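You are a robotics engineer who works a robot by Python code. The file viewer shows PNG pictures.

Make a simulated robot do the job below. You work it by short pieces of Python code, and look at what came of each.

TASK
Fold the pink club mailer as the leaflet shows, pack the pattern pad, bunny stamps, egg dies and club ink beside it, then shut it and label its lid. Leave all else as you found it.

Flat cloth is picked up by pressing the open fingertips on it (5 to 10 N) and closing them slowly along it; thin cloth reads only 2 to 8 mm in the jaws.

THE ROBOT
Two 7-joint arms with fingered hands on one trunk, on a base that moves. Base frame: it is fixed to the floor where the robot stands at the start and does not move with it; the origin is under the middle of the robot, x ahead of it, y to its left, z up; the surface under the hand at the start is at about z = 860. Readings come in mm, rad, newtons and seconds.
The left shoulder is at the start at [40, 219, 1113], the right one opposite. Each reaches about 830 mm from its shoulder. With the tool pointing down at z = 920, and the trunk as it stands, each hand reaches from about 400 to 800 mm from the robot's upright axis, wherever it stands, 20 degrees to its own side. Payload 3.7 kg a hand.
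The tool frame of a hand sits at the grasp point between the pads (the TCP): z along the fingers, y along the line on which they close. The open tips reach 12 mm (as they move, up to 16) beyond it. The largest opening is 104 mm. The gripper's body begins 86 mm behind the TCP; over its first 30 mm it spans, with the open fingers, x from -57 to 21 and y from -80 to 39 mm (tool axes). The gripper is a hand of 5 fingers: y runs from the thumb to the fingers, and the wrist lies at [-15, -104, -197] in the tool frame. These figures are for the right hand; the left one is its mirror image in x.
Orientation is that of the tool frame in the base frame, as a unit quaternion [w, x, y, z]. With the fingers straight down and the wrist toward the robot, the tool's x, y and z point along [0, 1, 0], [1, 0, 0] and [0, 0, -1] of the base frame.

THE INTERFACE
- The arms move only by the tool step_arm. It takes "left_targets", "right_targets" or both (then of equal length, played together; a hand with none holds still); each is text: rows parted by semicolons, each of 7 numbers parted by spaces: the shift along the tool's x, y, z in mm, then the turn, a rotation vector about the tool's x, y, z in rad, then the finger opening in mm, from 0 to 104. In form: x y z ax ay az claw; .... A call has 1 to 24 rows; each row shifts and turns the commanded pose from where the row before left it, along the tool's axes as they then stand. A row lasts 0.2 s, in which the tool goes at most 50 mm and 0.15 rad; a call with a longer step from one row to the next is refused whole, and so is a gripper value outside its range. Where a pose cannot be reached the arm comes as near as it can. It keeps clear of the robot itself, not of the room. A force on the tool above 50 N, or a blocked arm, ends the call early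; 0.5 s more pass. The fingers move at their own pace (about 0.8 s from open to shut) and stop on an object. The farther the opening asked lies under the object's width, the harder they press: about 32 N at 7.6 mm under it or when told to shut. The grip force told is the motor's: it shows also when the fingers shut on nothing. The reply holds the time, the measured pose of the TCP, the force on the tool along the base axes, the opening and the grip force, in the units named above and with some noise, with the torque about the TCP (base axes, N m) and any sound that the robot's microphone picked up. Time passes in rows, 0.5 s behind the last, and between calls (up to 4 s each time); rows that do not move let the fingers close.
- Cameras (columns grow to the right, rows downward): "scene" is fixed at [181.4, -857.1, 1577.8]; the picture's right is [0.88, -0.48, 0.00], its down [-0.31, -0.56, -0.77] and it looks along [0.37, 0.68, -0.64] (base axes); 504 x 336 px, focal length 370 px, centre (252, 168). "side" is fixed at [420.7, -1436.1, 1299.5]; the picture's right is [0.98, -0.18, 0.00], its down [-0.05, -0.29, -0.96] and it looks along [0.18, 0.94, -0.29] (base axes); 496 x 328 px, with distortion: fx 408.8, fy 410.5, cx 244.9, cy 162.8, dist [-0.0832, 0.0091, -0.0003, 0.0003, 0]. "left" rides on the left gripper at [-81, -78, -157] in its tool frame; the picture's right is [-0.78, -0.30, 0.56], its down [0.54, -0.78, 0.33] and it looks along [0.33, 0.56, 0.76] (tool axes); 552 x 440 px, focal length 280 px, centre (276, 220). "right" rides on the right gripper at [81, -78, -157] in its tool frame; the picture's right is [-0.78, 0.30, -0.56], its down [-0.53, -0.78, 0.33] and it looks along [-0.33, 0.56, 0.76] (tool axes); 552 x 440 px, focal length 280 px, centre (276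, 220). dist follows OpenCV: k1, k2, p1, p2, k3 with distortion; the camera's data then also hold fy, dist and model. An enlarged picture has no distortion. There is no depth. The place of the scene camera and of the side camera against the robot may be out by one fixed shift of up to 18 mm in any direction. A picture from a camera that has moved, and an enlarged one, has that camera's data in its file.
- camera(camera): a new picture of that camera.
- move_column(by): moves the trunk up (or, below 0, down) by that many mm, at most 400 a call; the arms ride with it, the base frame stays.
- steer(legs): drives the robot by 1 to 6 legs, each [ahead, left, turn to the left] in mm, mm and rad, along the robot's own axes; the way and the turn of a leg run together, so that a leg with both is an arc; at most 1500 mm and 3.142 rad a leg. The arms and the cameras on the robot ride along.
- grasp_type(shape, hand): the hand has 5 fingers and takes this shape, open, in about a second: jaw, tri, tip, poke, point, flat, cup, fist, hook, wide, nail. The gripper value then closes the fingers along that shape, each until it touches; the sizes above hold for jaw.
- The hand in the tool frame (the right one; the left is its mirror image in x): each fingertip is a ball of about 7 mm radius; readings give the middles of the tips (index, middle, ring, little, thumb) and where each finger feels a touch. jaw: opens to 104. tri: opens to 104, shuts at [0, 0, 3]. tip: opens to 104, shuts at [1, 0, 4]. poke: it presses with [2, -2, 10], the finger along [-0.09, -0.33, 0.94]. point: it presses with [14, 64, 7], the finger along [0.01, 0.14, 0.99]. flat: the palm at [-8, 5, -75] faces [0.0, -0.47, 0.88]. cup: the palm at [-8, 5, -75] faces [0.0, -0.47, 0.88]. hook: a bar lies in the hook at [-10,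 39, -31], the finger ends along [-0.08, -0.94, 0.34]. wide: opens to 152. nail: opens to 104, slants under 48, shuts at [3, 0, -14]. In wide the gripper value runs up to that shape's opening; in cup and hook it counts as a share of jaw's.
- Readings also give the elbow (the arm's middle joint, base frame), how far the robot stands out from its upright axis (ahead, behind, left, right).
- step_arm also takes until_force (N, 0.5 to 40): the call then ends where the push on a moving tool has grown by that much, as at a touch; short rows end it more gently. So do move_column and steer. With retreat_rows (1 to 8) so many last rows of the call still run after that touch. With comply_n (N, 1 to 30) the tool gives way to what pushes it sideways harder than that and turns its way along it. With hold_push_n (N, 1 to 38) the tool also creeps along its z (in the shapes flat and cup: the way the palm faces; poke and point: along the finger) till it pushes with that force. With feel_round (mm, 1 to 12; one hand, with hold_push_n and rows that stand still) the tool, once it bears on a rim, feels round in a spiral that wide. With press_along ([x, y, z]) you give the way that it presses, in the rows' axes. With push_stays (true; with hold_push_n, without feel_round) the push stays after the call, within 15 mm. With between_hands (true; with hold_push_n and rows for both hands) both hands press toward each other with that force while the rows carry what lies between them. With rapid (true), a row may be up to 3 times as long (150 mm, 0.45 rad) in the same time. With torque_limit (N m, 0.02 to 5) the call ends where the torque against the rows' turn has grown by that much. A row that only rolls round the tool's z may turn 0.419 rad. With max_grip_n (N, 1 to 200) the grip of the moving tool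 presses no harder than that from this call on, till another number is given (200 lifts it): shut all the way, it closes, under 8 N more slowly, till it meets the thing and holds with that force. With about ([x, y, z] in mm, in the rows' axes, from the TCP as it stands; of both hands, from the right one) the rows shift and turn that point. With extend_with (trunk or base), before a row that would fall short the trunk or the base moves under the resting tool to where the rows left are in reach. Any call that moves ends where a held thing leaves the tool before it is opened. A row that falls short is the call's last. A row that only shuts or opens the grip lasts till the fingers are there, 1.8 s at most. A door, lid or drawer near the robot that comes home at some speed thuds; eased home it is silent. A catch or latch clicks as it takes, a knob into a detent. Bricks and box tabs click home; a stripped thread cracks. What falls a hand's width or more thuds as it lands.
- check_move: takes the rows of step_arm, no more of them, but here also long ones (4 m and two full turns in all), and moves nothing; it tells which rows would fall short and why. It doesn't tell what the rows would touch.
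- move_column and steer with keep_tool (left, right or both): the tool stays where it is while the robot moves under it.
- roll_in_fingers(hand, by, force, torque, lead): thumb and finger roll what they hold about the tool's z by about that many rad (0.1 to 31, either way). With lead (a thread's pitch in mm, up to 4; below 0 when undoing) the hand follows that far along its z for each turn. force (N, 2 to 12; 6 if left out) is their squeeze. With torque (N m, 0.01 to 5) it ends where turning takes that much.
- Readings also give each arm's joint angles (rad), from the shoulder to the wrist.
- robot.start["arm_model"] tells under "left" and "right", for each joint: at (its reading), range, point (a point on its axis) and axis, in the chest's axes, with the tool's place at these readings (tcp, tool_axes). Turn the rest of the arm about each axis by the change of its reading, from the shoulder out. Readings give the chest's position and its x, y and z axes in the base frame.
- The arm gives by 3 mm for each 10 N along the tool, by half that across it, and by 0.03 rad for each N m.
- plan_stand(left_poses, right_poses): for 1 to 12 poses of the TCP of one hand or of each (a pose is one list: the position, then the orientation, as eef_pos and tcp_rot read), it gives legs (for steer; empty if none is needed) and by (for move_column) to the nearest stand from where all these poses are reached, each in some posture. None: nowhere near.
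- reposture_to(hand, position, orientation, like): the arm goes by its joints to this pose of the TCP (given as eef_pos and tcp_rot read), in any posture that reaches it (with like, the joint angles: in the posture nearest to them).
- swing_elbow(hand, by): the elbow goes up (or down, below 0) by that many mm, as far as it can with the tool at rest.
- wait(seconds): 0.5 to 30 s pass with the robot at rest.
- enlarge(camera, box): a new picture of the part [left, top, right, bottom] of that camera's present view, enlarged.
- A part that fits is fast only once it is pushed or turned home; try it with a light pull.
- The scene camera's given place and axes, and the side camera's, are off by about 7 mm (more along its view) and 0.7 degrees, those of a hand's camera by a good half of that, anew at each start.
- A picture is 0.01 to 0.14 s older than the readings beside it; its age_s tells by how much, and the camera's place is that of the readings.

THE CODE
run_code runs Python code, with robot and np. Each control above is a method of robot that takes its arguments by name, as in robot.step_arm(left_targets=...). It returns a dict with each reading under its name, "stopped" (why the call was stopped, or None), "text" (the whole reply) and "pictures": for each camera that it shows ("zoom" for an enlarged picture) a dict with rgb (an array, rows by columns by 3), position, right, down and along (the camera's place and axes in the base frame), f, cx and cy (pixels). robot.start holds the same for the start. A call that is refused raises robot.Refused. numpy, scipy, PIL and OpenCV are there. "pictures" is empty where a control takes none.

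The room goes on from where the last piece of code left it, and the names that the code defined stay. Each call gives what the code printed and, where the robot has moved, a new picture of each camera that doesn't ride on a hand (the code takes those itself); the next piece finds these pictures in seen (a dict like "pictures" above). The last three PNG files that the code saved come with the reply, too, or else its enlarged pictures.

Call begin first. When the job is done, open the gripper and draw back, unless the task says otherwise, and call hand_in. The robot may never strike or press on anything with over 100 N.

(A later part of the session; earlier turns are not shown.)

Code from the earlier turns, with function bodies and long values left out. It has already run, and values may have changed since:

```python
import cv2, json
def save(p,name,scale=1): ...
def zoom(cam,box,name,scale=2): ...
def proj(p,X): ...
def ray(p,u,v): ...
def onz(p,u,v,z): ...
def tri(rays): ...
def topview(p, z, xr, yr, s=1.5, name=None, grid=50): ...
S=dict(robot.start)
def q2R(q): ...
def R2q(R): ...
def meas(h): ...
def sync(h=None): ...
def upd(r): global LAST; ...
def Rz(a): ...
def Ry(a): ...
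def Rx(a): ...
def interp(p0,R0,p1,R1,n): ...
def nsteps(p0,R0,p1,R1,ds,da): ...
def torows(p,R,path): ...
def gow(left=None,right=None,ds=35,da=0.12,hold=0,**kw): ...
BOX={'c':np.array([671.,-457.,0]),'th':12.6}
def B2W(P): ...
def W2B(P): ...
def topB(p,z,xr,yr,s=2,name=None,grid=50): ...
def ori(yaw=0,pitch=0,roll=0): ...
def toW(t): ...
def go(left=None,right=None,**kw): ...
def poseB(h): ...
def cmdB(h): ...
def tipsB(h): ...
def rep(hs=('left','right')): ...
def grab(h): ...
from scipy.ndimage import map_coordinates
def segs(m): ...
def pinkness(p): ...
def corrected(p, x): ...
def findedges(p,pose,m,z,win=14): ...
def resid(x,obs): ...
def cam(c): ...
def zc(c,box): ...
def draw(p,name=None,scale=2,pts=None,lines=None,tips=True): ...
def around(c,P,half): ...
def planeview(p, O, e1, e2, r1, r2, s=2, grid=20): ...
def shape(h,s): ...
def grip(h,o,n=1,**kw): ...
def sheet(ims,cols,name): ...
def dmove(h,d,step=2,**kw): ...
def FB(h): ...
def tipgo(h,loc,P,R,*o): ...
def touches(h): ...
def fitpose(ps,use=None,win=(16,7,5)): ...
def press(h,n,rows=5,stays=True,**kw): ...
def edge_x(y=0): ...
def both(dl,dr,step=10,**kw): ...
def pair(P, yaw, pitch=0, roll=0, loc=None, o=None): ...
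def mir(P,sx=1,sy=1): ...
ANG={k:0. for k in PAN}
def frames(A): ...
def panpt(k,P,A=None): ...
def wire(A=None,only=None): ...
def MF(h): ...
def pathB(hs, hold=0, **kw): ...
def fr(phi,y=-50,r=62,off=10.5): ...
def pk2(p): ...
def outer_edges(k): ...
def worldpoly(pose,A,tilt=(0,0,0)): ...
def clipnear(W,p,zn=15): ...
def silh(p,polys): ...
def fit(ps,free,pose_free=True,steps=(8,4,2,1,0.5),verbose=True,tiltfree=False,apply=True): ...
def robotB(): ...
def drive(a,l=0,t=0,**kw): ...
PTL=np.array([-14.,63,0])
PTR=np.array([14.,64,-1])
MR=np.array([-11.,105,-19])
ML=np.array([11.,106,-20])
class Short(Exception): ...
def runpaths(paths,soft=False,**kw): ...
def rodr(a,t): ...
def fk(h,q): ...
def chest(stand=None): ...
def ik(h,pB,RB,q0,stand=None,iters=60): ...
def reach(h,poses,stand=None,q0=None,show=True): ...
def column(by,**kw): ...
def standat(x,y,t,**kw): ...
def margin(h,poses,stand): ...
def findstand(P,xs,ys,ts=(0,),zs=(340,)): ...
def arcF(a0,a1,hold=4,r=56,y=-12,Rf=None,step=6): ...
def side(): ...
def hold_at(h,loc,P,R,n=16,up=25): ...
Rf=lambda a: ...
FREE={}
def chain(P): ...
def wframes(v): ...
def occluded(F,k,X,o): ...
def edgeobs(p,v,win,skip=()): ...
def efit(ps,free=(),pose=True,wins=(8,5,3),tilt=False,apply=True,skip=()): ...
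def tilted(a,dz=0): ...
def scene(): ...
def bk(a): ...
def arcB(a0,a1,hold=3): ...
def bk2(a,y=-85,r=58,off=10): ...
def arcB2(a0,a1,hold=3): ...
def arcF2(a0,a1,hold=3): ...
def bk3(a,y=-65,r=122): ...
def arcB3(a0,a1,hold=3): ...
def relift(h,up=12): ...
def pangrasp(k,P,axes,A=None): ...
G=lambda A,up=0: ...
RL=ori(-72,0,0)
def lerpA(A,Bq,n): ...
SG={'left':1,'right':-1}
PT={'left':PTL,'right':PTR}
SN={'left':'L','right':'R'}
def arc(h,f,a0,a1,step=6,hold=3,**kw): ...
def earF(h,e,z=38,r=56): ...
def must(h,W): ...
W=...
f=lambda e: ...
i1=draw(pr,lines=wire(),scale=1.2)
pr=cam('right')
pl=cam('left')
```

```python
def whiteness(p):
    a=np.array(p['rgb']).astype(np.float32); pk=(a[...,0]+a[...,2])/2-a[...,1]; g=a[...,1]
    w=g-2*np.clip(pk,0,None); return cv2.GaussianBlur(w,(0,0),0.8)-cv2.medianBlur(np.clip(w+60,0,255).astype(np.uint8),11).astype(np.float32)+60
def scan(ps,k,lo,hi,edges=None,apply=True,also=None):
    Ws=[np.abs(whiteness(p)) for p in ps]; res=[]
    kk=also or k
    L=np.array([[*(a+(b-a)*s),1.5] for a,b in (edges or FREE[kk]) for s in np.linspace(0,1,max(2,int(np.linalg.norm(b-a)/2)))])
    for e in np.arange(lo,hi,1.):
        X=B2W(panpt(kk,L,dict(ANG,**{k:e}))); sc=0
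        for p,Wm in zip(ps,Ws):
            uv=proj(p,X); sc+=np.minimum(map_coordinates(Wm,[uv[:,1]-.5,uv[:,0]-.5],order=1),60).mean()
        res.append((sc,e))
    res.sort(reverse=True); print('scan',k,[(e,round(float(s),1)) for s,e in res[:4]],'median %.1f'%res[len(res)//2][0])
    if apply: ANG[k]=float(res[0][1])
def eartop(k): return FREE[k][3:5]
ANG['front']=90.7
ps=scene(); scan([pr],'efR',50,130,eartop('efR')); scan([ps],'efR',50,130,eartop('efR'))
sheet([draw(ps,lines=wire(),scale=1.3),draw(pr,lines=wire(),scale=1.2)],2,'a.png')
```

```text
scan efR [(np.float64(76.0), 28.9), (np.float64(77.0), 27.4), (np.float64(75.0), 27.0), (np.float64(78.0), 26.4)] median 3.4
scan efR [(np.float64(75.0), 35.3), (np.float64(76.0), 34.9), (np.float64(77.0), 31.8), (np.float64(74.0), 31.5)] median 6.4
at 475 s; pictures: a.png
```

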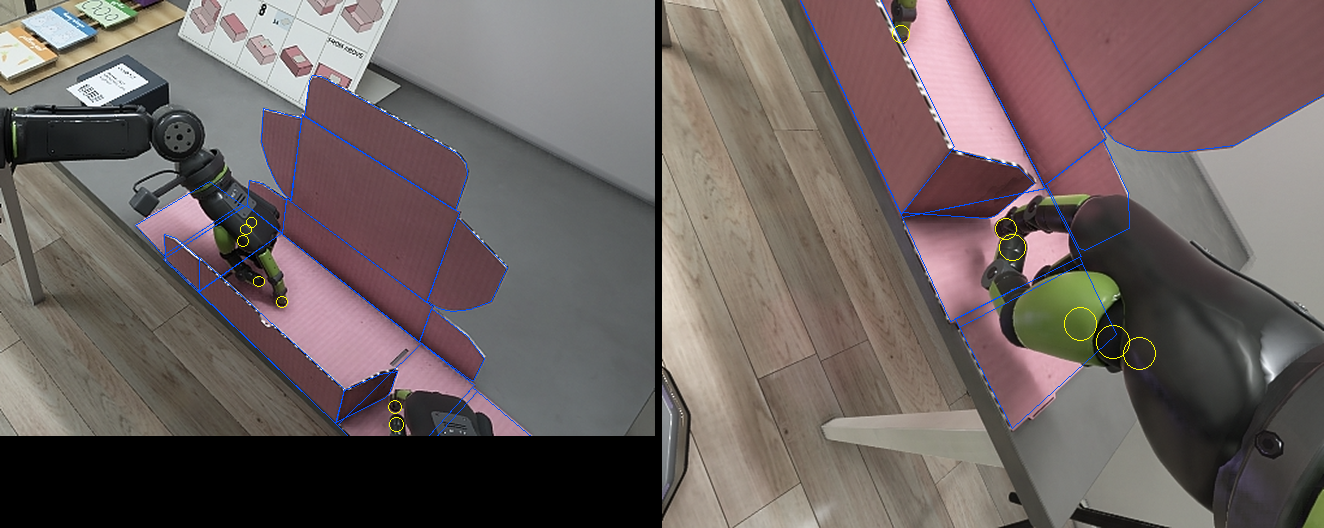

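```python
def scan(ps,k,lo,hi,edges=None,apply=True,also=None):
    Ws=[np.abs(whiteness(p)) for p in ps]; res=[]; kk=also or k
    L=np.array([[*(a+(b-a)*s),1.5] for a,b in (edges or FREE[kk]) for s in np.linspace(0,1,max(2,int(np.linalg.norm(b-a)/2)))])
    for e in np.arange(lo,hi,1.):
        X=B2W(panpt(kk,L,dict(ANG,**{k:e}))); sc=0
        for p,Wm in zip(ps,Ws):
            uv=proj(p,X); sc+=np.minimum(map_coordinates(Wm,[uv[:,1]-.5,uv[:,0]-.5],order=1),60).mean()
        res.append((float(sc),float(e)))
    res.sort(reverse=True); print('scan',k,[(e,round(s,1)) for s,e in res[:3]],'median %.1f'%res[len(res)//2][0])
    if apply: ANG[k]=res[0][1]
def earF(h,e,z=38,r=56):
    s=SG[h]; c,sn=np.cos(np.radians(e)),np.sin(np.radians(e))
    P=[-79+r*sn-9.5*c, s*(118+r*c+9.5*sn), z]
    return tipgo(h,PT[h],P,ori(-s*np.interp(e,[0,40,100,140],[22,30,56,82]),2,0))
arc('right',f,60,139); print(MF('right'),LAST.get('right_touch'))
arc('right',f,139,70); pr=cam('right'); ps=scene(); scan([pr,ps],'efR',60,130,eartop('efR')); efit([ps],['front','back'],skip=['efR'])
draw(ps,'a.png',lines=wire(),scale=1)
```

```text
[ 0.5 -0.9  0. ] [[18.7, 67.8, 4.2], None, None, None, None]
scan efR [(90.0, 49.0), (91.0, 47.2), (95.0, 46.0)] median 15.6
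efit {'x': 530.5, 'y': -464.0, 'th': 13.4, 'front': 86.1, 'back': 89.5} n 178 {'front': 22, 'back': 0} med 0.22
at 481 s; pictures: scene, side, a.png
```

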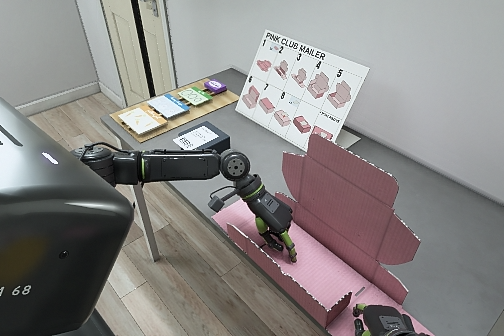

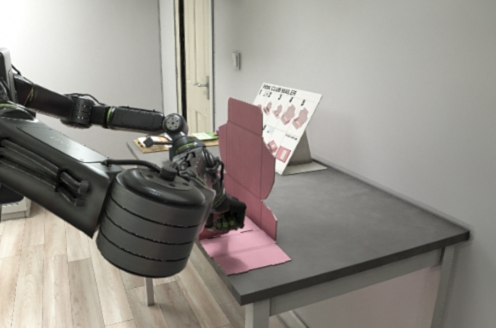

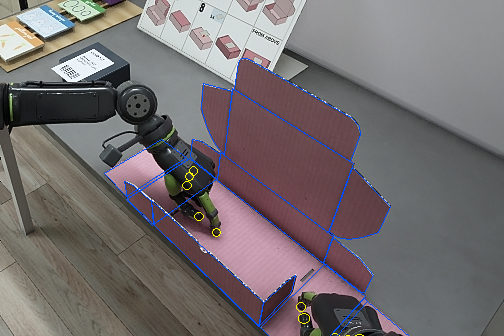

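```python
scan([pr,ps],'efR',60,130,eartop('efR'))
def earB(h,e,z=21,r=56):
    s=SG[h]; c,sn=np.cos(np.radians(e)),np.sin(np.radians(e))
    P=[79-r*sn+9.5*c, s*(118+r*c+9.5*sn), z]
    return tipgo(h,PT[h],P,ori(-s*np.interp(e,[0,30,60,90,140],[97,95,85,70,57]),5,0))
go(right=tipgo('right',PTR,[-20,-260,60],ori(45,2,0)),ds=25); go(right=tipgo('right',PTR,[-20,-280,150],ori(45,2,0)))
relift('left',110); go(left=tipgo('left',PTL,[-130,100,130],ori(-50,0,0)))
W=[tipgo('right',PTR,[100,-240,100],ori(90,5,0)),earB('right',-15),earB('right',60),earB('right',140)]
findstand({'left':[tipgo('left',PTL,[-12,35,11],RL),tipgo('left',PTL,[-12,35,120],RL)],'right':W},(-450,-480),(-90,-40,10),(15,22,28),(336,))
```

```text
scan efR [(91.0, 56.5), (92.0, 56.5), (93.0, 53.1)] median 11.3
[(np.float64(0.5), -450, -90, 22, 336), (np.float64(0.48), -450, -40, 22, 336), (np.float64(0.45), -450, 10, 22, 336), (np.float64(0.45), -450, -90, 15, 336), (np.float64(0.45), -480, -40, 28, 336), (np.float64(0.44), -480, -90, 28, 336)]
at 490 s; pictures: scene, side
```

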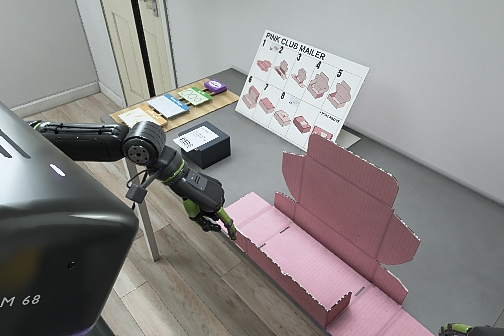

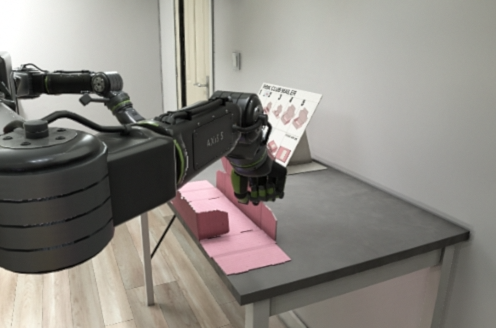

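```python
go(left=tipgo('left',PTL,[-50,70,130],ori(-60,0,0)))
standat(-455,-60,22,keep_tool='both'); rep()
ps=scene(); efit([ps],['front','back'],skip=['efR'])
go(left=tipgo('left',PTL,[-12,35,115],RL)); go(left=tipgo('left',PTL,[-12,35,11],RL),ds=20,hold=1); press('left',15)
W=[tipgo('right',PTR,[60,-270,110],ori(75,5,0)),tipgo('right',PTR,[108,-225,30],ori(95,5,0)),earB('right',-14)]
must('right',W)
for t in W: go(right=t,ds=25)
f=lambda e: earB('right',e)
for a0,a1 in ((-14,45),(45,90),(90,120),(120,141)):
    arc('right',f,a0,a1); print(a1,MF('right'),LAST.get('right_touch'))
arc('right',f,141,70); pr=cam('right'); ps=scene(); efit([ps],['front','back','dustR'],skip=['efR','ebR']); scan([pr,ps],'ebR',60,130,eartop('ebR')); scan([pr,ps],'efR',60,130,eartop('efR'))
sheet([draw(ps,lines=wire(),scale=1.3),draw(pr,lines=wire(),scale=1.2)],2,'a.png')
```

```text
robot [-455.1  -60.9   22.2]
left tcp [-70.1 130.3 122.4] err [0. 0. 0.] ang 0.0 F [-0.4  0.5  0.4] w 96.1 g 0.1
right tcp [ -52.6 -336.9  148.2] err [0. 0. 0.] ang 0.0 F [0.3 1.1 0.2] w 96.0 g 0.1
efit {'x': 530.1, 'y': -463.9, 'th': 13.4, 'front': 86.1, 'back': 89.4} n 178 {'front': 19, 'back': 0} med 0.21
45 [ 0.9 -0.4  0.1] [[19.0, 68.5, -2.6], None, None, None, None]
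90 [-0.1 -0.6  0.1] [[18.5, 68.0, 6.0], None, None, None, None]
120 [-0.2 -0.6  0.2] [[9.7, 68.7, 2.5], None, None, None, None]
141 [-1.7 -2.   0.1] [[11.7, 68.9, 5.3], None, None, None, None]
efit {'x': 531.1, 'y': -464.5, 'th': 13.4, 'front': 85.9, 'back': 86.5, 'dustR': 1.8} n 163 {'front': 22, 'back': 0, 'dustR': 22} med 0.25
scan ebR [(101.0, 94.8), (102.0, 94.6), (103.0, 88.0)] median 23.3
scan efR [(91.0, 44.9), (92.0, 42.7), (93.0, 41.5)] median 14.4
at 517 s; pictures: scene, side, a.png
```

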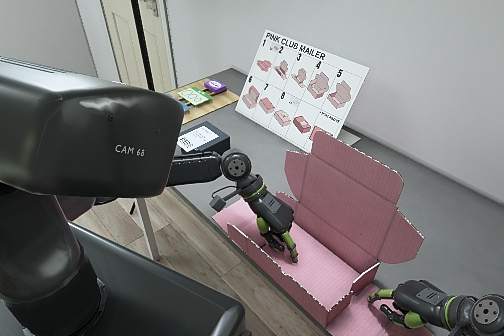

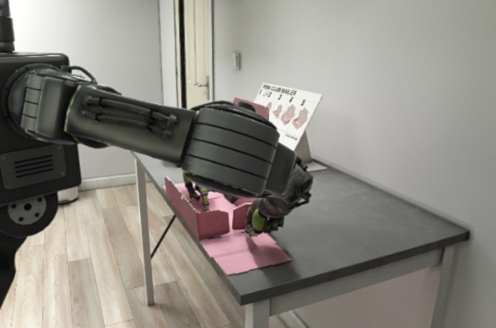

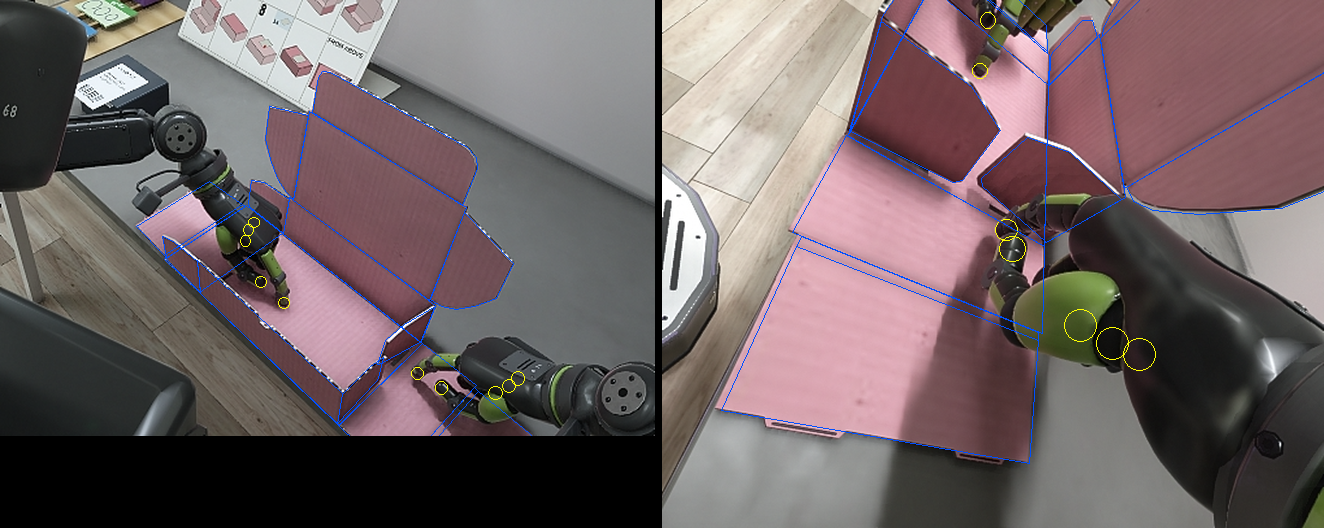

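```python
go(right=tipgo('right',PTR,[20,-240,60],ori(70,5,0)),ds=25); go(right=tipgo('right',PTR,[-10,-270,150],ori(50,2,0)))
relift('left',25); Rn=ori(-58,0,0)
W=[tipgo('left',PTL,[15,-80,32],Rn),tipgo('left',PTL,[20,-112,32],Rn)]; must('left',W)
go(left=W[0],ds=20); go(left=W[1],ds=5,hold=2); print(MF('left'),LAST.get('left_touch')); go(left=W[0],ds=10)
go(left=tipgo('left',PTL,[-12,35,40],RL),ds=25); go(left=tipgo('left',PTL,[-40,80,135],ori(-60,0,0)))
ps=scene(); pr=cam('right'); efit([ps],['front','back','dustR'],skip=['efR','ebR']); scan([pr,ps],'ebR',60,130,eartop('ebR')); scan([pr,ps],'efR',60,130,eartop('efR'))
shape('right','jaw')
HR=lambda y,z=16: ([-81,y,z],ori(0,4,0))
WL=[tipgo('left',PTL,[-75,290,38],ori(-30,2,0)),earF('left',-10,24),earF('left',60,24),earF('left',140,24),tipgo('left',PTL,[108,225,30],ori(-95,5,0)),earB('left',-14),earB('left',139)]
findstand({'right':[HR(-10,125),HR(-10)],'left':WL},(-450,-480,-510),(-30,30,90),(-15,-25,-35),(336,))
```

```text
[0.3 0.1 0.4] None
efit {'x': 530.7, 'y': -464.5, 'th': 13.4, 'front': 86.0, 'back': 86.4, 'dustR': 1.6} n 178 {'front': 20, 'back': 0, 'dustR': 22} med 0.25
scan ebR [(90.0, 115.9), (91.0, 115.2), (89.0, 112.8)] median 23.2
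scan efR [(90.0, 62.3), (91.0, 59.8), (89.0, 54.8)] median 10.9
[(np.float64(-0.01), -510, 90, -35, 336), (np.float64(-0.02), -480, 90, -15, 336), (np.float64(-0.05), -510, -30, -15, 336), (np.float64(-0.07), -480, 90, -25, 336), (np.float64(-0.08), -480, 90, -35, 336), (np.float64(-0.1), -480, -30, -35, 336)]
at 530 s; pictures: scene, side, 511_zoom.png
```

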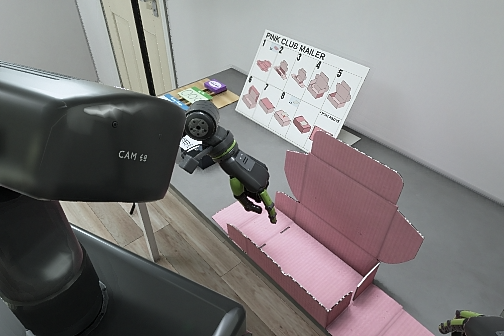

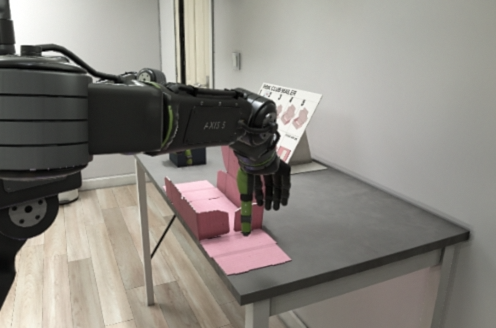

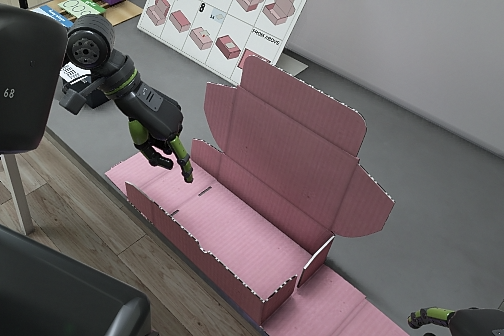

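```python
WF=WL[:4]; WB=WL[4:]
findstand({'right':[HR(-10,110),HR(-10)],'left':WF},(-530,-570),(-30,30),(0,-10),(336,))
findstand({'right':[HR(-10,110),HR(-10)],'left':WB},(-450,-480),(30,90,140),(-15,-25,-35),(336,))
findstand({'right':[HR(-10,110),HR(-10)],'left':WF[1:]+WB},(-490,-520,-550),(90,150,210),(-25,-35,-45),(336,360))
```

```text
[(np.float64(0.35), -570, 30, 0, 336), (np.float64(0.32), -570, -30, -10, 336), (np.float64(0.31), -570, -30, 0, 336), (np.float64(0.26), -570, 30, -10, 336), (np.float64(0.24), -530, 30, 0, 336), (np.float64(0.22), -530, -30, 0, 336)]
[(np.float64(0.49), -480, 140, -35, 336), (np.float64(0.46), -480, 140, -25, 336), (np.float64(0.46), -480, 90, -35, 336), (np.float64(0.44), -450, 140, -25, 336), (np.float64(0.42), -480, 90, -25, 336), (np.float64(0.38), -480, 140, -15, 336)]
[(np.float64(0.18), -550, 210, -25, 360), (np.float64(0.11), -550, 210, -25, 336), (np.float64(0.08), -520, 210, -25, 360), (np.float64(0.06), -550, 150, -25, 360), (np.float64(-0.04), -550, 210, -35, 360), (np.float64(-0.05), -520, 210, -25, 336)]
at 530 s; pictures: none, as the robot has not moved
```

```python
go(left=tipgo('left',PTL,[-70,230,135],ori(-45,0,0)),right=([-110,-150,135],ori(15,0,0)))
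standat(-570,30,0,keep_tool='both')
go(right=HR(-20,120)); go(right=HR(-20),ds=20,hold=1); press('right',14); rep('right')
W=[tipgo('left',PTL,[-110,230,110],ori(-30,2,0)),tipgo('left',PTL,[-105,215,24],ori(-25,2,0)),earF('left',-10,24)]; must('left',W)
for t in W: go(left=t,ds=25)
f=lambda e: earF('left',e,24)
for a0,a1 in ((-10,90),(90,125),(125,139)):
    arc('left',f,a0,a1); print(a1,MF('left'),LAST.get('left_touch'))
arc('left',f,139,70); pl=cam('left'); ps=scene(); efit([ps],['front','back'],skip=['efR','ebR','efL']); scan([pl,ps],'efL',60,130,eartop('efL'))
draw(ps,'a.png',lines=wire(),scale=1.2)
```

```text
STOPPED: None ['right hand out of reach, approached as far as the arm can: row 2 (row 2: joint 4 at its end (1 is at the shoulder); short by 10.0 mm and 0.035 rad)']
Traceback (most recent call last):
  File "code74", line 2, in <module>
    go(left=tipgo('left',PTL,[-70,230,135],ori(-45,0,0)),right=([-110,-150,135],ori(15,0,0)))
    ~~^^^^^^^^^^^^^^^^^^^^^^^^^^^^^^^^^^^^^^^^^^^^^^^^^^^^^^^^^^^^^^^^^^^^^^^^^^^^^^^^^^^^^^^
  File "code8", line 6, in go
    def go(left=None,right=None,**kw): return gow(toW(left),toW(right),**kw)
                                              ~~~^^^^^^^^^^^^^^^^^^^^^^^^^^^
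  File "code5", line 55, in gow
    return runpaths(paths,**kw)
  File "code34", line 6, in runpaths
    if r.get('bad') and not soft and not ('as much as was asked' in str(r['stopped'])): raise Short(str(r['stopped']))
                                                                                        ^^^^^^^^^^^^^^^^^^^^^^^^^^^^^^
Short: None
at 531 s; pictures: scene, side
```

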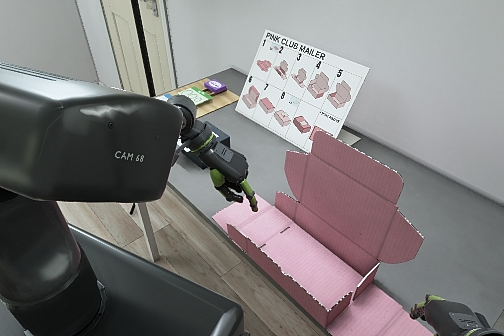

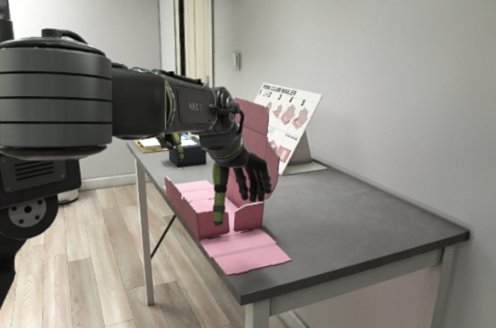

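```python
def standat(x,y,t,**kw):
    rx,ry,rt=robotB(); d=Rz(-rt)@np.array([x-rx,y-ry,0]); legs=[]
    if np.linalg.norm(d)>3: legs.append([float(d[0]),float(d[1]),0.])
    if abs(t-rt)>0.7: legs.append([0.,0.,float(np.radians(t-rt))])
    if legs:
        r=upd(robot.steer(legs=legs,**kw)); sync()
        if r['stopped']: print('STOP',r['stopped'])
    b=robotB(); print('robot',b)
    if np.linalg.norm(b[:2]-[x,y])>20 or abs(b[2]-t)>3: raise Short('stand not reached: '+r['text'][-300:])
standat(-570,30,0,keep_tool='both')
go(left=tipgo('left',PTL,[-70,230,135],ori(-45,0,0)),right=([-90,-150,135],ori(15,0,0)))
go(right=HR(-20,120)); go(right=HR(-20),ds=20,hold=1); press('right',14); rep('right')
W=[tipgo('left',PTL,[-110,230,110],ori(-30,2,0)),tipgo('left',PTL,[-105,215,24],ori(-25,2,0)),earF('left',-10,24)]; must('left',W)
for t in W: go(left=t,ds=25)
f=lambda e: earF('left',e,24)
for a0,a1 in ((-10,90),(90,125),(125,139)):
    arc('left',f,a0,a1); print(a1,MF('left'),LAST.get('left_touch'))
arc('left',f,139,70); pl=cam('left'); ps=scene(); efit([ps],['front','back'],skip=['efR','ebR','efL']); scan([pl,ps],'efL',60,130,eartop('efL'))
draw(ps,'a.png',lines=wire(),scale=1.2)
```

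```text
robot [-566.6   26.2   -0.2]
right tcp [-81.7 -20.    8.3] err [0. 0. 0.] ang 0.0 F [-4.7 -1.7 12.8] w 95.0 g 0.0
  >> left_mean force: [0.02, 0.35, 0.14] | right_mean force: [-2.06, -1.05, 7.2] | right_still pressing with: 14 | right_touch: [-, [-9.3, 61.0, 12.1], -, -, -]
90 [-0.1  0.9  0.2] [[-18.6, 69.5, -2.7], None, None, None, None]
125 [ 0.4  0.8 -0.1] [[-17.9, 69.5, 5.1], None, None, None, None]
139 [1.5 1.4 0.5] [[-18.0, 67.6, -2.6], None, None, None, None]
efit {'x': 532.9, 'y': -464.1, 'th': 12.8, 'front': 85.9, 'back': 86.6} n 146 {'front': 14, 'back': 0} med 0.21
scan efL [(100.0, 95.4), (101.0, 92.9), (99.0, 90.3)] median 19.5
at 562 s; pictures: scene, side, a.png
```

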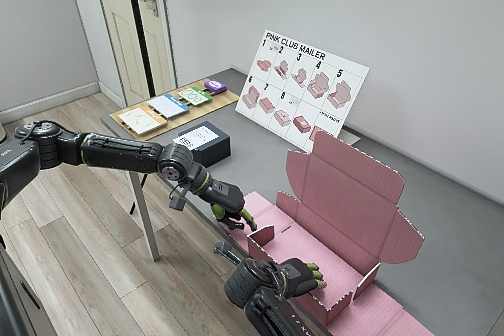

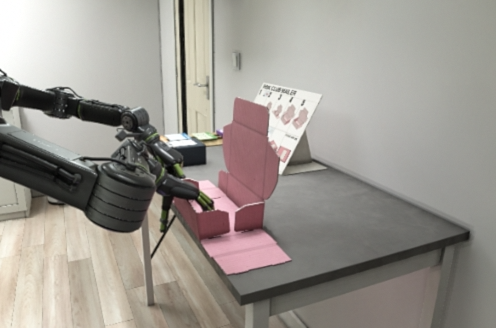

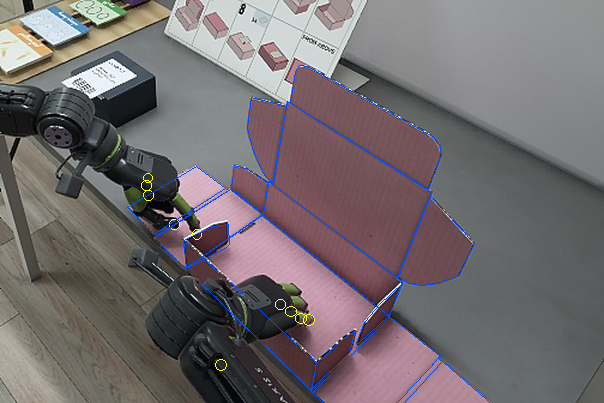

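```python
go(left=tipgo('left',PTL,[-30,240,50],ori(-50,2,0)),ds=25); go(left=tipgo('left',PTL,[10,260,140],ori(-60,2,0)))
relift('right',100)
standat(-485,120,-27,keep_tool='both')
ps=scene(); efit([ps],['front','back'],skip=['efR','ebR','efL'])
go(right=HR(-20,110)); go(right=HR(-20),ds=20,hold=1); press('right',14)
W=[tipgo('left',PTL,[60,260,120],ori(-75,5,0)),tipgo('left',PTL,[108,225,30],ori(-95,5,0)),earB('left',-14)]; must('left',W)
for t in W: go(left=t,ds=25)
f=lambda e: earB('left',e)
for a0,a1 in ((-14,90),(90,125),(125,135)):
    arc('left',f,a0,a1); print(a1,MF('left'),LAST.get('left_touch'))
arc('left',f,135,70); pl=cam('left'); ps=scene(); efit([ps],['front','back','dustL'],skip=['efR','ebR','efL','ebL']); scan([pl,ps],'ebL',60,130,eartop('ebL')); scan([pl,ps],'efL',60,130,eartop('efL'))
draw(ps,'a.png',lines=wire(),scale=1.2)
```

```text
robot [-487.8  126.9  -27.1]
efit {'x': 532.8, 'y': -464.0, 'th': 12.8, 'front': 86.1, 'back': 86.5} n 135 {'front': 8, 'back': 0} med 0.20
90 [ 0.1  0.6 -0.2] [[-18.1, 68.3, 2.8], None, None, None, None]
125 [ 0.1  1.  -0. ] [[-10.9, 70.3, -2.5], None, None, None, None]
135 [-0.6  1.3  0.1] [[-9.4, 71.5, 5.1], None, None, None, None]
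efit {'x': 533.3, 'y': -464.0, 'th': 12.8, 'front': 85.8, 'back': 88.4, 'dustL': 0.3} n 143 {'front': 16, 'back': 0, 'dustL': 22} med 0.20
scan ebL [(97.0, 43.1), (96.0, 42.7), (95.0, 42.0)] median 14.2
scan efL [(104.0, 68.5), (103.0, 68.2), (105.0, 67.9)] median 22.7
at 599 s; pictures: scene, side, a.png
```

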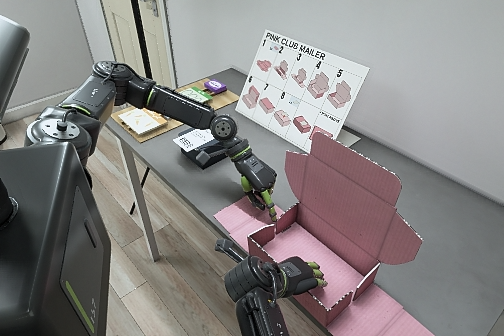

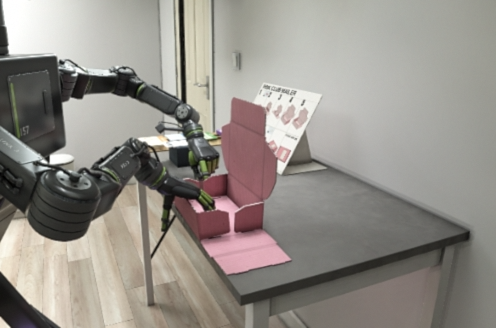

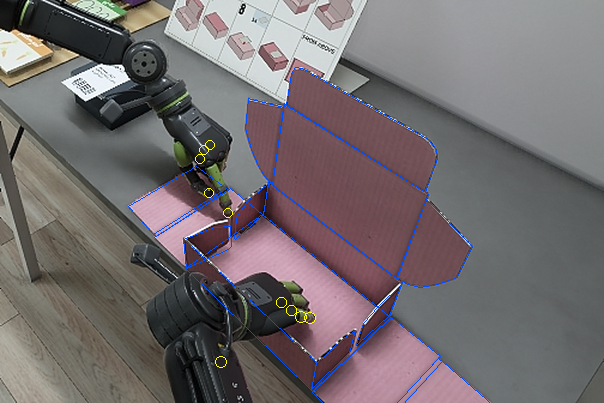

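```python
go(left=tipgo('left',PTL,[20,240,60],ori(-70,5,0)),ds=25); go(left=tipgo('left',PTL,[-20,270,150],ori(-50,2,0)))
relift('right',110); shape('right','point')
standat(-540,20,0,keep_tool='both')
ps=scene(); efit([ps],['front','back'],skip=['efR','ebR','efL','ebL'])
Ra=ori(58,0,0); Rb_=ori(80,0,0)
W=[tipgo('right',PTR,[10,55,115],Ra),tipgo('right',PTR,[12,70,32],Ra),tipgo('right',PTR,[20,110,32],Ra),tipgo('right',PTR,[0,65,32],Ra),tipgo('right',PTR,[-18,72,32],Rb_),tipgo('right',PTR,[-22,111,32],Rb_),tipgo('right',PTR,[-18,70,34],Rb_),tipgo('right',PTR,[-10,40,130],Ra)]
must('right',W)
for t,ds in zip(W,(30,20,6,15,15,6,15,25)): go(right=t,ds=ds,hold=1)
shape('right','jaw'); grip('right',60)
go(right=([-55,11,125],ori(0,0,0))); go(right=([-70,11,22],ori(0,0,0)),ds=20); go(right=([-137,11,22],ori(0,0,0)),ds=6,hold=1); print(LAST.get('right_touch'))
go(right=([-112,11,22],ori(0,0,0)),ds=10); go(right=([-112,-20,130],ori(0,0,0)),ds=25)
BOX['c']=BOX['c']+Rz(BOX['th'])@np.array([-29,0,0])
pl=cam('left'); pr=cam('right'); ps=scene(); efit([ps],['front','back'],skip=['efR','ebR','efL','ebL'],wins=(12,8,5,3))
for k in ('efL','ebL','efR','ebR'): scan([pl,pr,ps],k,70,120,eartop(k))
print(edge_x(200),edge_x(-200)); draw(ps,'a.png',lines=wire(),scale=1.2)
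```

```text
robot [-543.4   19.9    0.3]
efit {'x': 533.4, 'y': -463.9, 'th': 12.7, 'front': 85.8, 'back': 88.4} n 118 {'front': 0, 'back': 0} med 0.19
None
efit {'x': 506.8, 'y': -470.4, 'th': 12.5, 'front': 85.8, 'back': 88.5} n 104 {'front': 0, 'back': 0} med 0.23
scan efL [(89.0, 110.9), (88.0, 108.1), (90.0, 103.8)] median 26.4
scan ebL [(88.0, 106.3), (89.0, 104.9), (87.0, 103.9)] median 24.9
scan efR [(91.0, 17.2), (92.0, 17.2), (90.0, 17.1)] median 15.4
scan ebR [(89.0, 70.4), (88.0, 69.6), (90.0, 68.8)] median 24.7
-54.8473800377342 -48.59463933582706
at 640 s; pictures: scene, side, a.png
```

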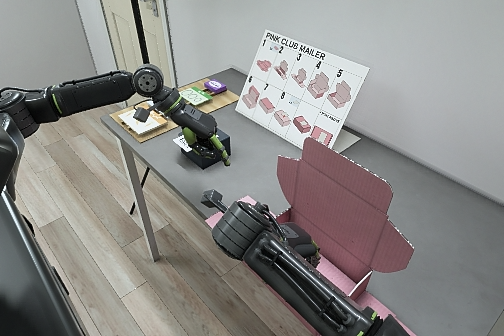

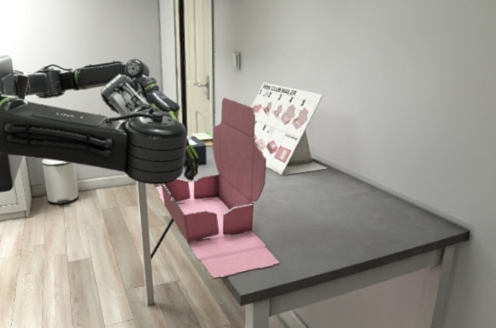

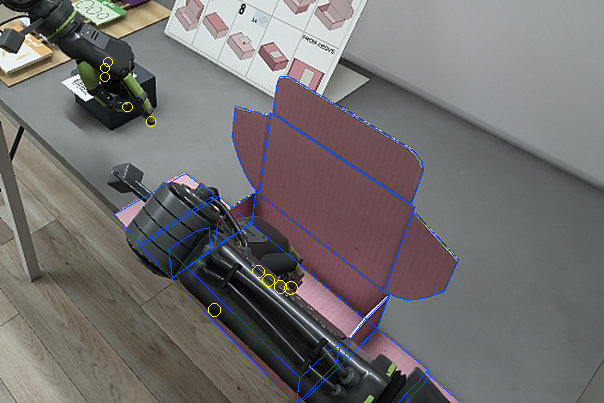

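```python
MM={'left':ML,'right':MR}
def sidep(h,a,r=66,x=0,yaw=90,pitch=15):
    s=SG[h]; c,sn=np.cos(np.radians(a)),np.sin(np.radians(a))
    return tipgo(h,MM[h],[x,s*(120.5+r*c+10*sn),1.5+r*sn-10*c],ori(-s*yaw,pitch,0))
grip('right',104); shape('left','flat')
W=[tipgo('left',ML,[-90,215,70],ori(-30,10,0)),tipgo('left',ML,[-100,190,-20],ori(-22,15,0)),tipgo('left',ML,[-67,187,-19],ori(-22,15,0)),sidep('left',0,66,-67,22),sidep('left',40,66,-60,25),sidep('left',48,66,-30,55),sidep('left',52,66,0,88),sidep('left',90,62,0,88)]
print(robotB()); print(reach('left',W)); print(reach('right',[HR(-40,120),HR(-40)]))
```

```text
[-516.3   17.9    0.4]
   left OK  [0.87, 1.56, -1.49, 2.47, 0.37, -0.56, 0.94] elbow [-455.  556.  320.] wrist [-294.  338.  208.]
   left OK  [0.59, 1.25, -1.62, 2.32, -0.45, -0.81, 1.56] elbow [-408.  534.  235.] wrist [-330.  287.   97.]
   left OK  [0.66, 1.21, -1.6, 2.26, -0.33, -0.77, 1.5] elbow [-392.  528.  229.] wrist [-297.  284.   98.]
   left OK  [0.68, 1.22, -1.6, 2.29, -0.29, -0.78, 1.48] elbow [-393.  530.  235.] wrist [-297.  284.  108.]
   left OK  [0.82, 1.28, -1.59, 2.38, -0.08, -0.76, 1.33] elbow [-393.  538.  259.] wrist [-284.  286.  153.]
   left OK  [1.4, 1.28, -1.98, 1.96, 2.05, -0.23, -0.88] elbow [-367.  538.  307.] wrist [-170.  378.  161.]
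   left OK  [1.06, 0.9, -1.28, 1.19, 2.26, -1.19, -1.56] elbow [-284.  476.  234.] wrist [ -5. 418. 164.]
   left OK  [1.09, 0.88, -1.29, 1.3, 2.22, -1.13, -1.45] elbow [-277.  472.  238.] wrist [ -5. 380. 180.]
True
   right OK  [1.35, 0.55, -1.44, 2.22, 0.71, -1.72, 1.55] elbow [-193. -346.  275.] wrist [-199.  -55.  310.]
   right OK  [1.17, 0.55, -1.61, 2.13, 0.43, -1.56, 1.61] elbow [-210. -348.  223.] wrist [-199.  -55.  206.]
True
at 642 s; pictures: scene, side
```

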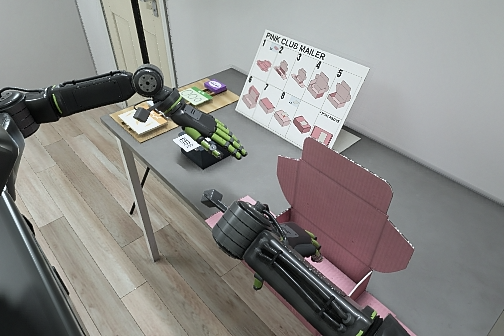

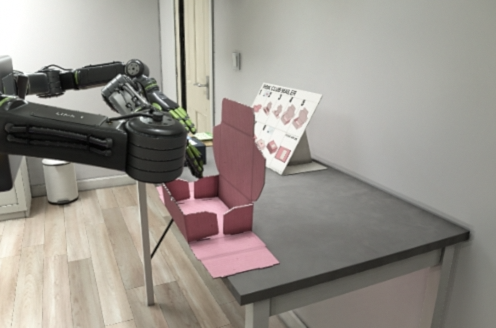

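```python
standat(-548,20,0,keep_tool='both')
go(right=HR(-40,120)); go(right=HR(-40),ds=20,hold=1); press('right',14)
for t,ds in zip(W[:3],(30,20,8)): go(left=t,ds=ds)
print(LAST.get('left_touch'))
arc('left',lambda a: sidep('left',a,66,np.interp(a,[0,20,40],[-67,-67,-60]),np.interp(a,[0,40],[22,25])),-6,40,step=5); print(MF('left'),LAST.get('left_touch'))
go(left=W[5],ds=10,da=0.08); go(left=W[6],ds=10,da=0.08,hold=3); print(MF('left'),LAST.get('left_touch'),S['left_joint angles'])
ANG['sideL']=52; ps=scene(); efit([ps],['sideL','inL','back'],skip=['efR','ebR','efL','ebL'],wins=(14,8,5,3)); i1=draw(ps,lines=wire(),scale=1.3)
arc('left',lambda a: sidep('left',a,62,0,88),52,89,step=5); print(MF('left'),LAST.get('left_touch'))
ANG['sideL']=88; ps=scene(); efit([ps],['sideL','inL','back'],skip=['efR','ebR','efL','ebL'],wins=(14,8,5,3)); sheet([i1,draw(ps,lines=wire(),scale=1.3)],2,'a.png')
```

```text
robot [-539.8   20.3    0.6]
None
[-1.   0.7 -1.5] [None, [6.9, 106.5, -33.0], None, None, None]
[ 0.1  1.5 -1.3] [None, [6.2, 116.5, -22.1], None, None, None] [1.232, 0.803, -1.543, 1.011, 2.447, -1.194, -1.674]
efit {'x': 485.8, 'y': -480.7, 'th': 12.9, 'sideL': 40.2, 'inL': 16.9, 'back': 83.5} n 38 {'sideL': 0, 'inL': 2, 'back': 0} med 1.19
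[-1.3 10.   0.3] [None, [5.5, 111.0, -16.0], None, None, None]
efit {'x': 521.6, 'y': -477.1, 'th': 2.0, 'sideL': 28.6, 'inL': -75.1, 'back': 88.3} n 97 {'sideL': 1, 'inL': 2, 'back': 0} med 0.21
at 664 s; pictures: scene, side, a.png
```

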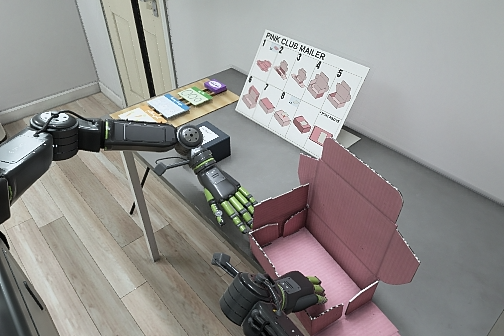

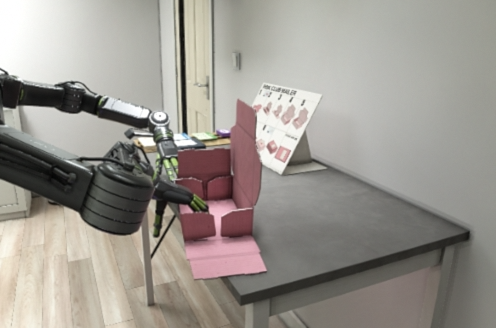

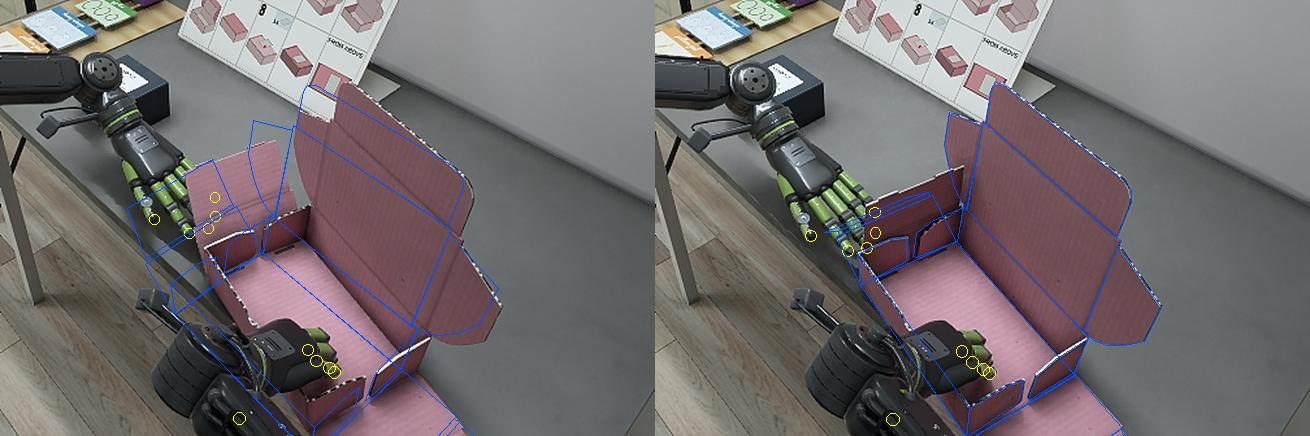

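```python
ANG.update(sideL=90,rimL=0,inL=0,back=88.3)
print(tipsB('left')[1],tipsB('right')[1])
sync('left'); p,R=cmdB('left'); go(left=(p+[0,25,-3],R),ds=6); go(left=(p+[0,65,-25],R),ds=8,hold=1); print(LAST.get('left_touch'))
ps=scene(); pl=cam('left'); EARS=['efR','ebR','efL','ebL']
ANG.update(sideL=55)
efit([ps],['back','front'],skip=EARS+['sideL','inL'],wins=(10,6,3))
scan([ps,pl],'sideL',30,95,also='inL'); 
for k in ('efL','ebL'): scan([ps],k,70,120,eartop(k))
sheet([draw(ps,lines=wire(),scale=1.3),draw(pl,lines=wire(),scale=1.2)],2,'a.png'); print(robotB(),tipsB('right')[1],edge_x(-40))
```

```text
[-63.6 130.   60.2] [-21.9 -50.4  10.6]
None
efit {'x': 522.7, 'y': -477.1, 'th': 1.6, 'back': 88.3, 'front': 85.0} n 99 {'back': 0, 'front': 2} med 0.22
scan sideL [(59.0, 37.7), (60.0, 35.8), (57.0, 31.3)] median 14.6
scan efL [(92.0, 60.0), (91.0, 60.0), (90.0, 60.0)] median 15.4
scan ebL [(92.0, 37.2), (91.0, 36.8), (93.0, 34.9)] median 10.4
[-549.6  -75.1   11.5] [-21.9 -48.8  11.4] -58.701678613914396
at 668 s; pictures: scene, side, a.png
```

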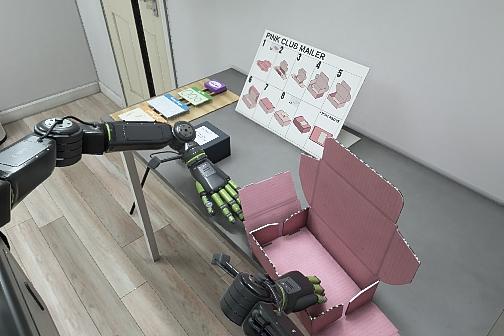

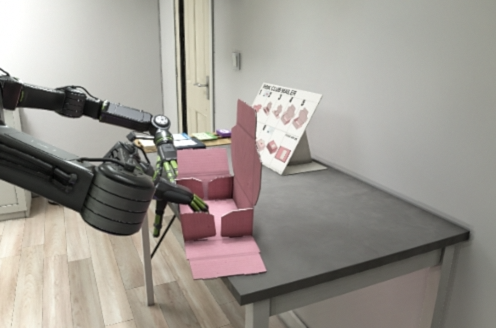

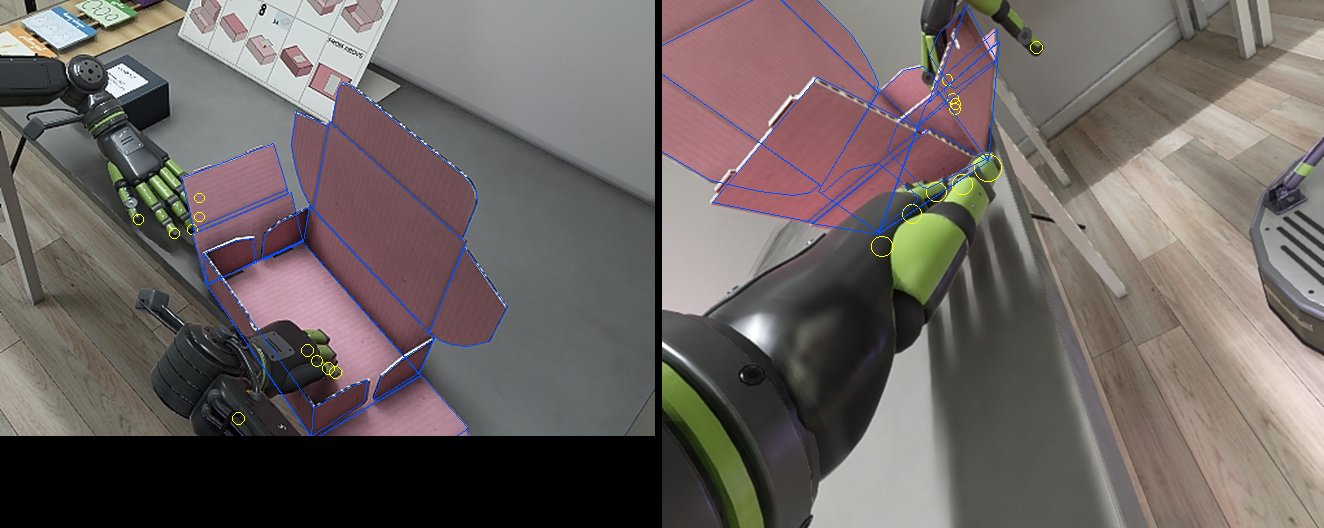

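```python
go(left=tipgo('left',ML,[-30,250,90],ori(-75,10,0)))
relift('right',60); standat(-505,10,0,keep_tool='both')
ps=scene(); efit([ps],['back'],skip=EARS,wins=(6,3))
go(right=HR(-45,70)); go(right=HR(-45),ds=20,hold=1); press('right',16)
def cfg(h,sig,rho):
    n=SN[h]; return dict(ANG,**{'side'+n:sig,'rim'+n:rho/2,'in'+n:rho/2})
def inpt(h,sig,rho,d=50,x=-12,off=9.5):
    return panpt('in'+SN[h],[x,SG[h]*(201+d),1.5-off],cfg(h,sig,rho))
def pre(h,t):
    sig=np.interp(t,[0,1,2,3],[50,75,90,90]); rho=np.interp(t,[0,1,2,5],[0,12,32,122])
    return tipgo(h,MM[h],inpt(h,sig,rho),ori(-SG[h]*88,np.interp(t,[0,2,5],[12,10,-16]),0))
must('left',[pre('left',t) for t in (0,1,2,3,4,5)])
go(left=pre('left',0),ds=20)
f=lambda t: pre('left',t); ims=[]
for a0,a1 in ((0,2),(2,3),(3,4)):
    arc('left',f,a0,a1,step=0.16); print(a1,MF('left'),LAST.get('left_touch'),MF('right'))
    A=cfg('left',90,np.interp(a1,[2,5],[32,122])); ims.append(draw(zc('scene',[200,130,400,300]),lines=wire(A),scale=0.9))
sheet(ims,3,'a.png')
```

```text
robot [-504.1    5.2   -0.2]
efit {'x': 521.9, 'y': -476.8, 'th': 1.6, 'back': 88.3} n 133 {'back': 0} med 0.26
2 [0.2 1.8 0.4] [None, [5.7, 115.5, -20.2], None, None, None] [-5.8 -2.4 16.6]
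3 [-0.4  1.6  1.6] [None, [11.3, 110.2, -15.7], None, None, None] [-5.6 -2.2 16.7]
4 [-0.2 -0.   1.9] [None, [9.5, 107.7, -13.7], None, None, None] [-5.7 -1.6 16.4]
at 688 s; pictures: scene, side, a.png
```

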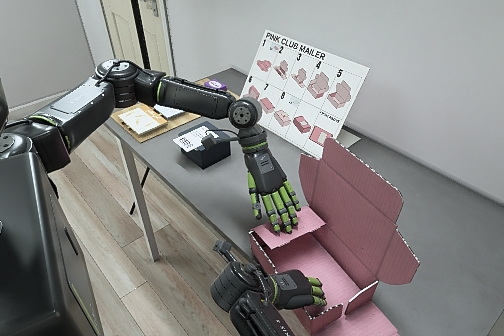

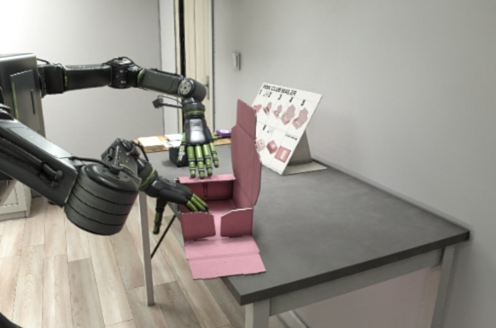

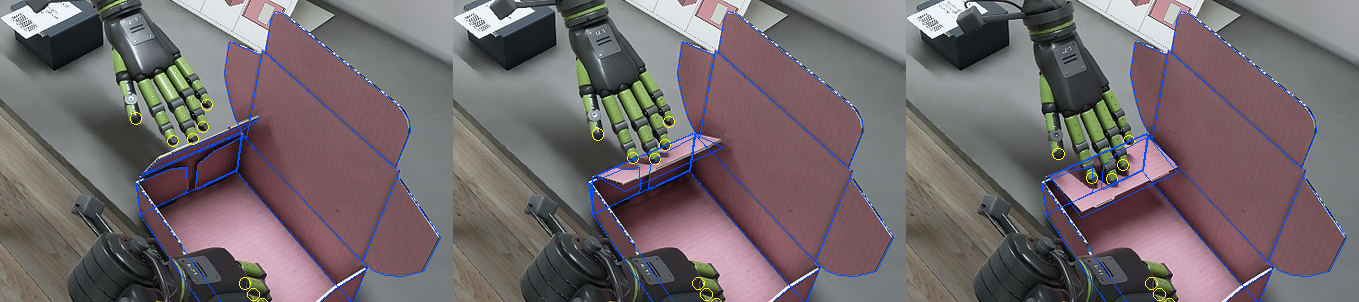

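```python
def zb(): return zc('scene',[210,150,390,290])
arc('left',f,4,5,step=0.16); print(MF('left'),LAST.get('left_touch'),tipsB('left')[1])
i1=draw(zb(),lines=wire(cfg('left',90,120)),scale=0.9); i2=draw(cam('right'),lines=wire(cfg('left',90,120)),scale=0.8)
arc('left',f,5,3,step=0.2,hold=0); go(left=tipgo('left',ML,[-12,175,165],ori(-88,5,0)),ds=15,hold=2)
ps=zb(); pr=cam('right'); ANG.update(cfg('left',65,60)); 
def scan2(ps,h,sr,rr):
    Ws=[np.abs(whiteness(p)) for p in ps]; res=[]; n=SN[h]
    Ls={k:np.array([[*(a+(b-a)*s),1.5] for a,b in FREE[k] for s in np.linspace(0,1,max(2,int(np.linalg.norm(b-a)/3)))]) for k in ('side'+n,'in'+n)}
    for sg in np.arange(*sr,2.):
        for rh in np.arange(*rr,2.):
            F=frames(cfg(h,sg,rh)); X=B2W(np.concatenate([L@F[k][0].T+F[k][1] for k,L in Ls.items()])); sc=0
            for p,Wm in zip(ps,Ws):
                uv=proj(p,X); sc+=np.minimum(map_coordinates(Wm,[uv[:,1]-.5,uv[:,0]-.5],order=1),60).mean()
            res.append((round(float(sc),1),float(sg),float(rh)))
    res.sort(reverse=True); print(res[:3]); ANG.update(cfg(h,res[0][1],res[0][2]))
scan2([ps,pr],'left',(50,92),(20,110)); sheet([i1,i2,draw(ps,lines=wire(),scale=0.9)],3,'a.png')
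```

```text
[ 0.3 -0.9  1.9] [None, [10.6, 104.6, -14.1], None, None, None] [-14.4  68.5  62.8]
[(20.1, 70.0, 70.0), (17.8, 74.0, 64.0), (17.5, 70.0, 68.0)]
at 696 s; pictures: scene, side, a.png
```

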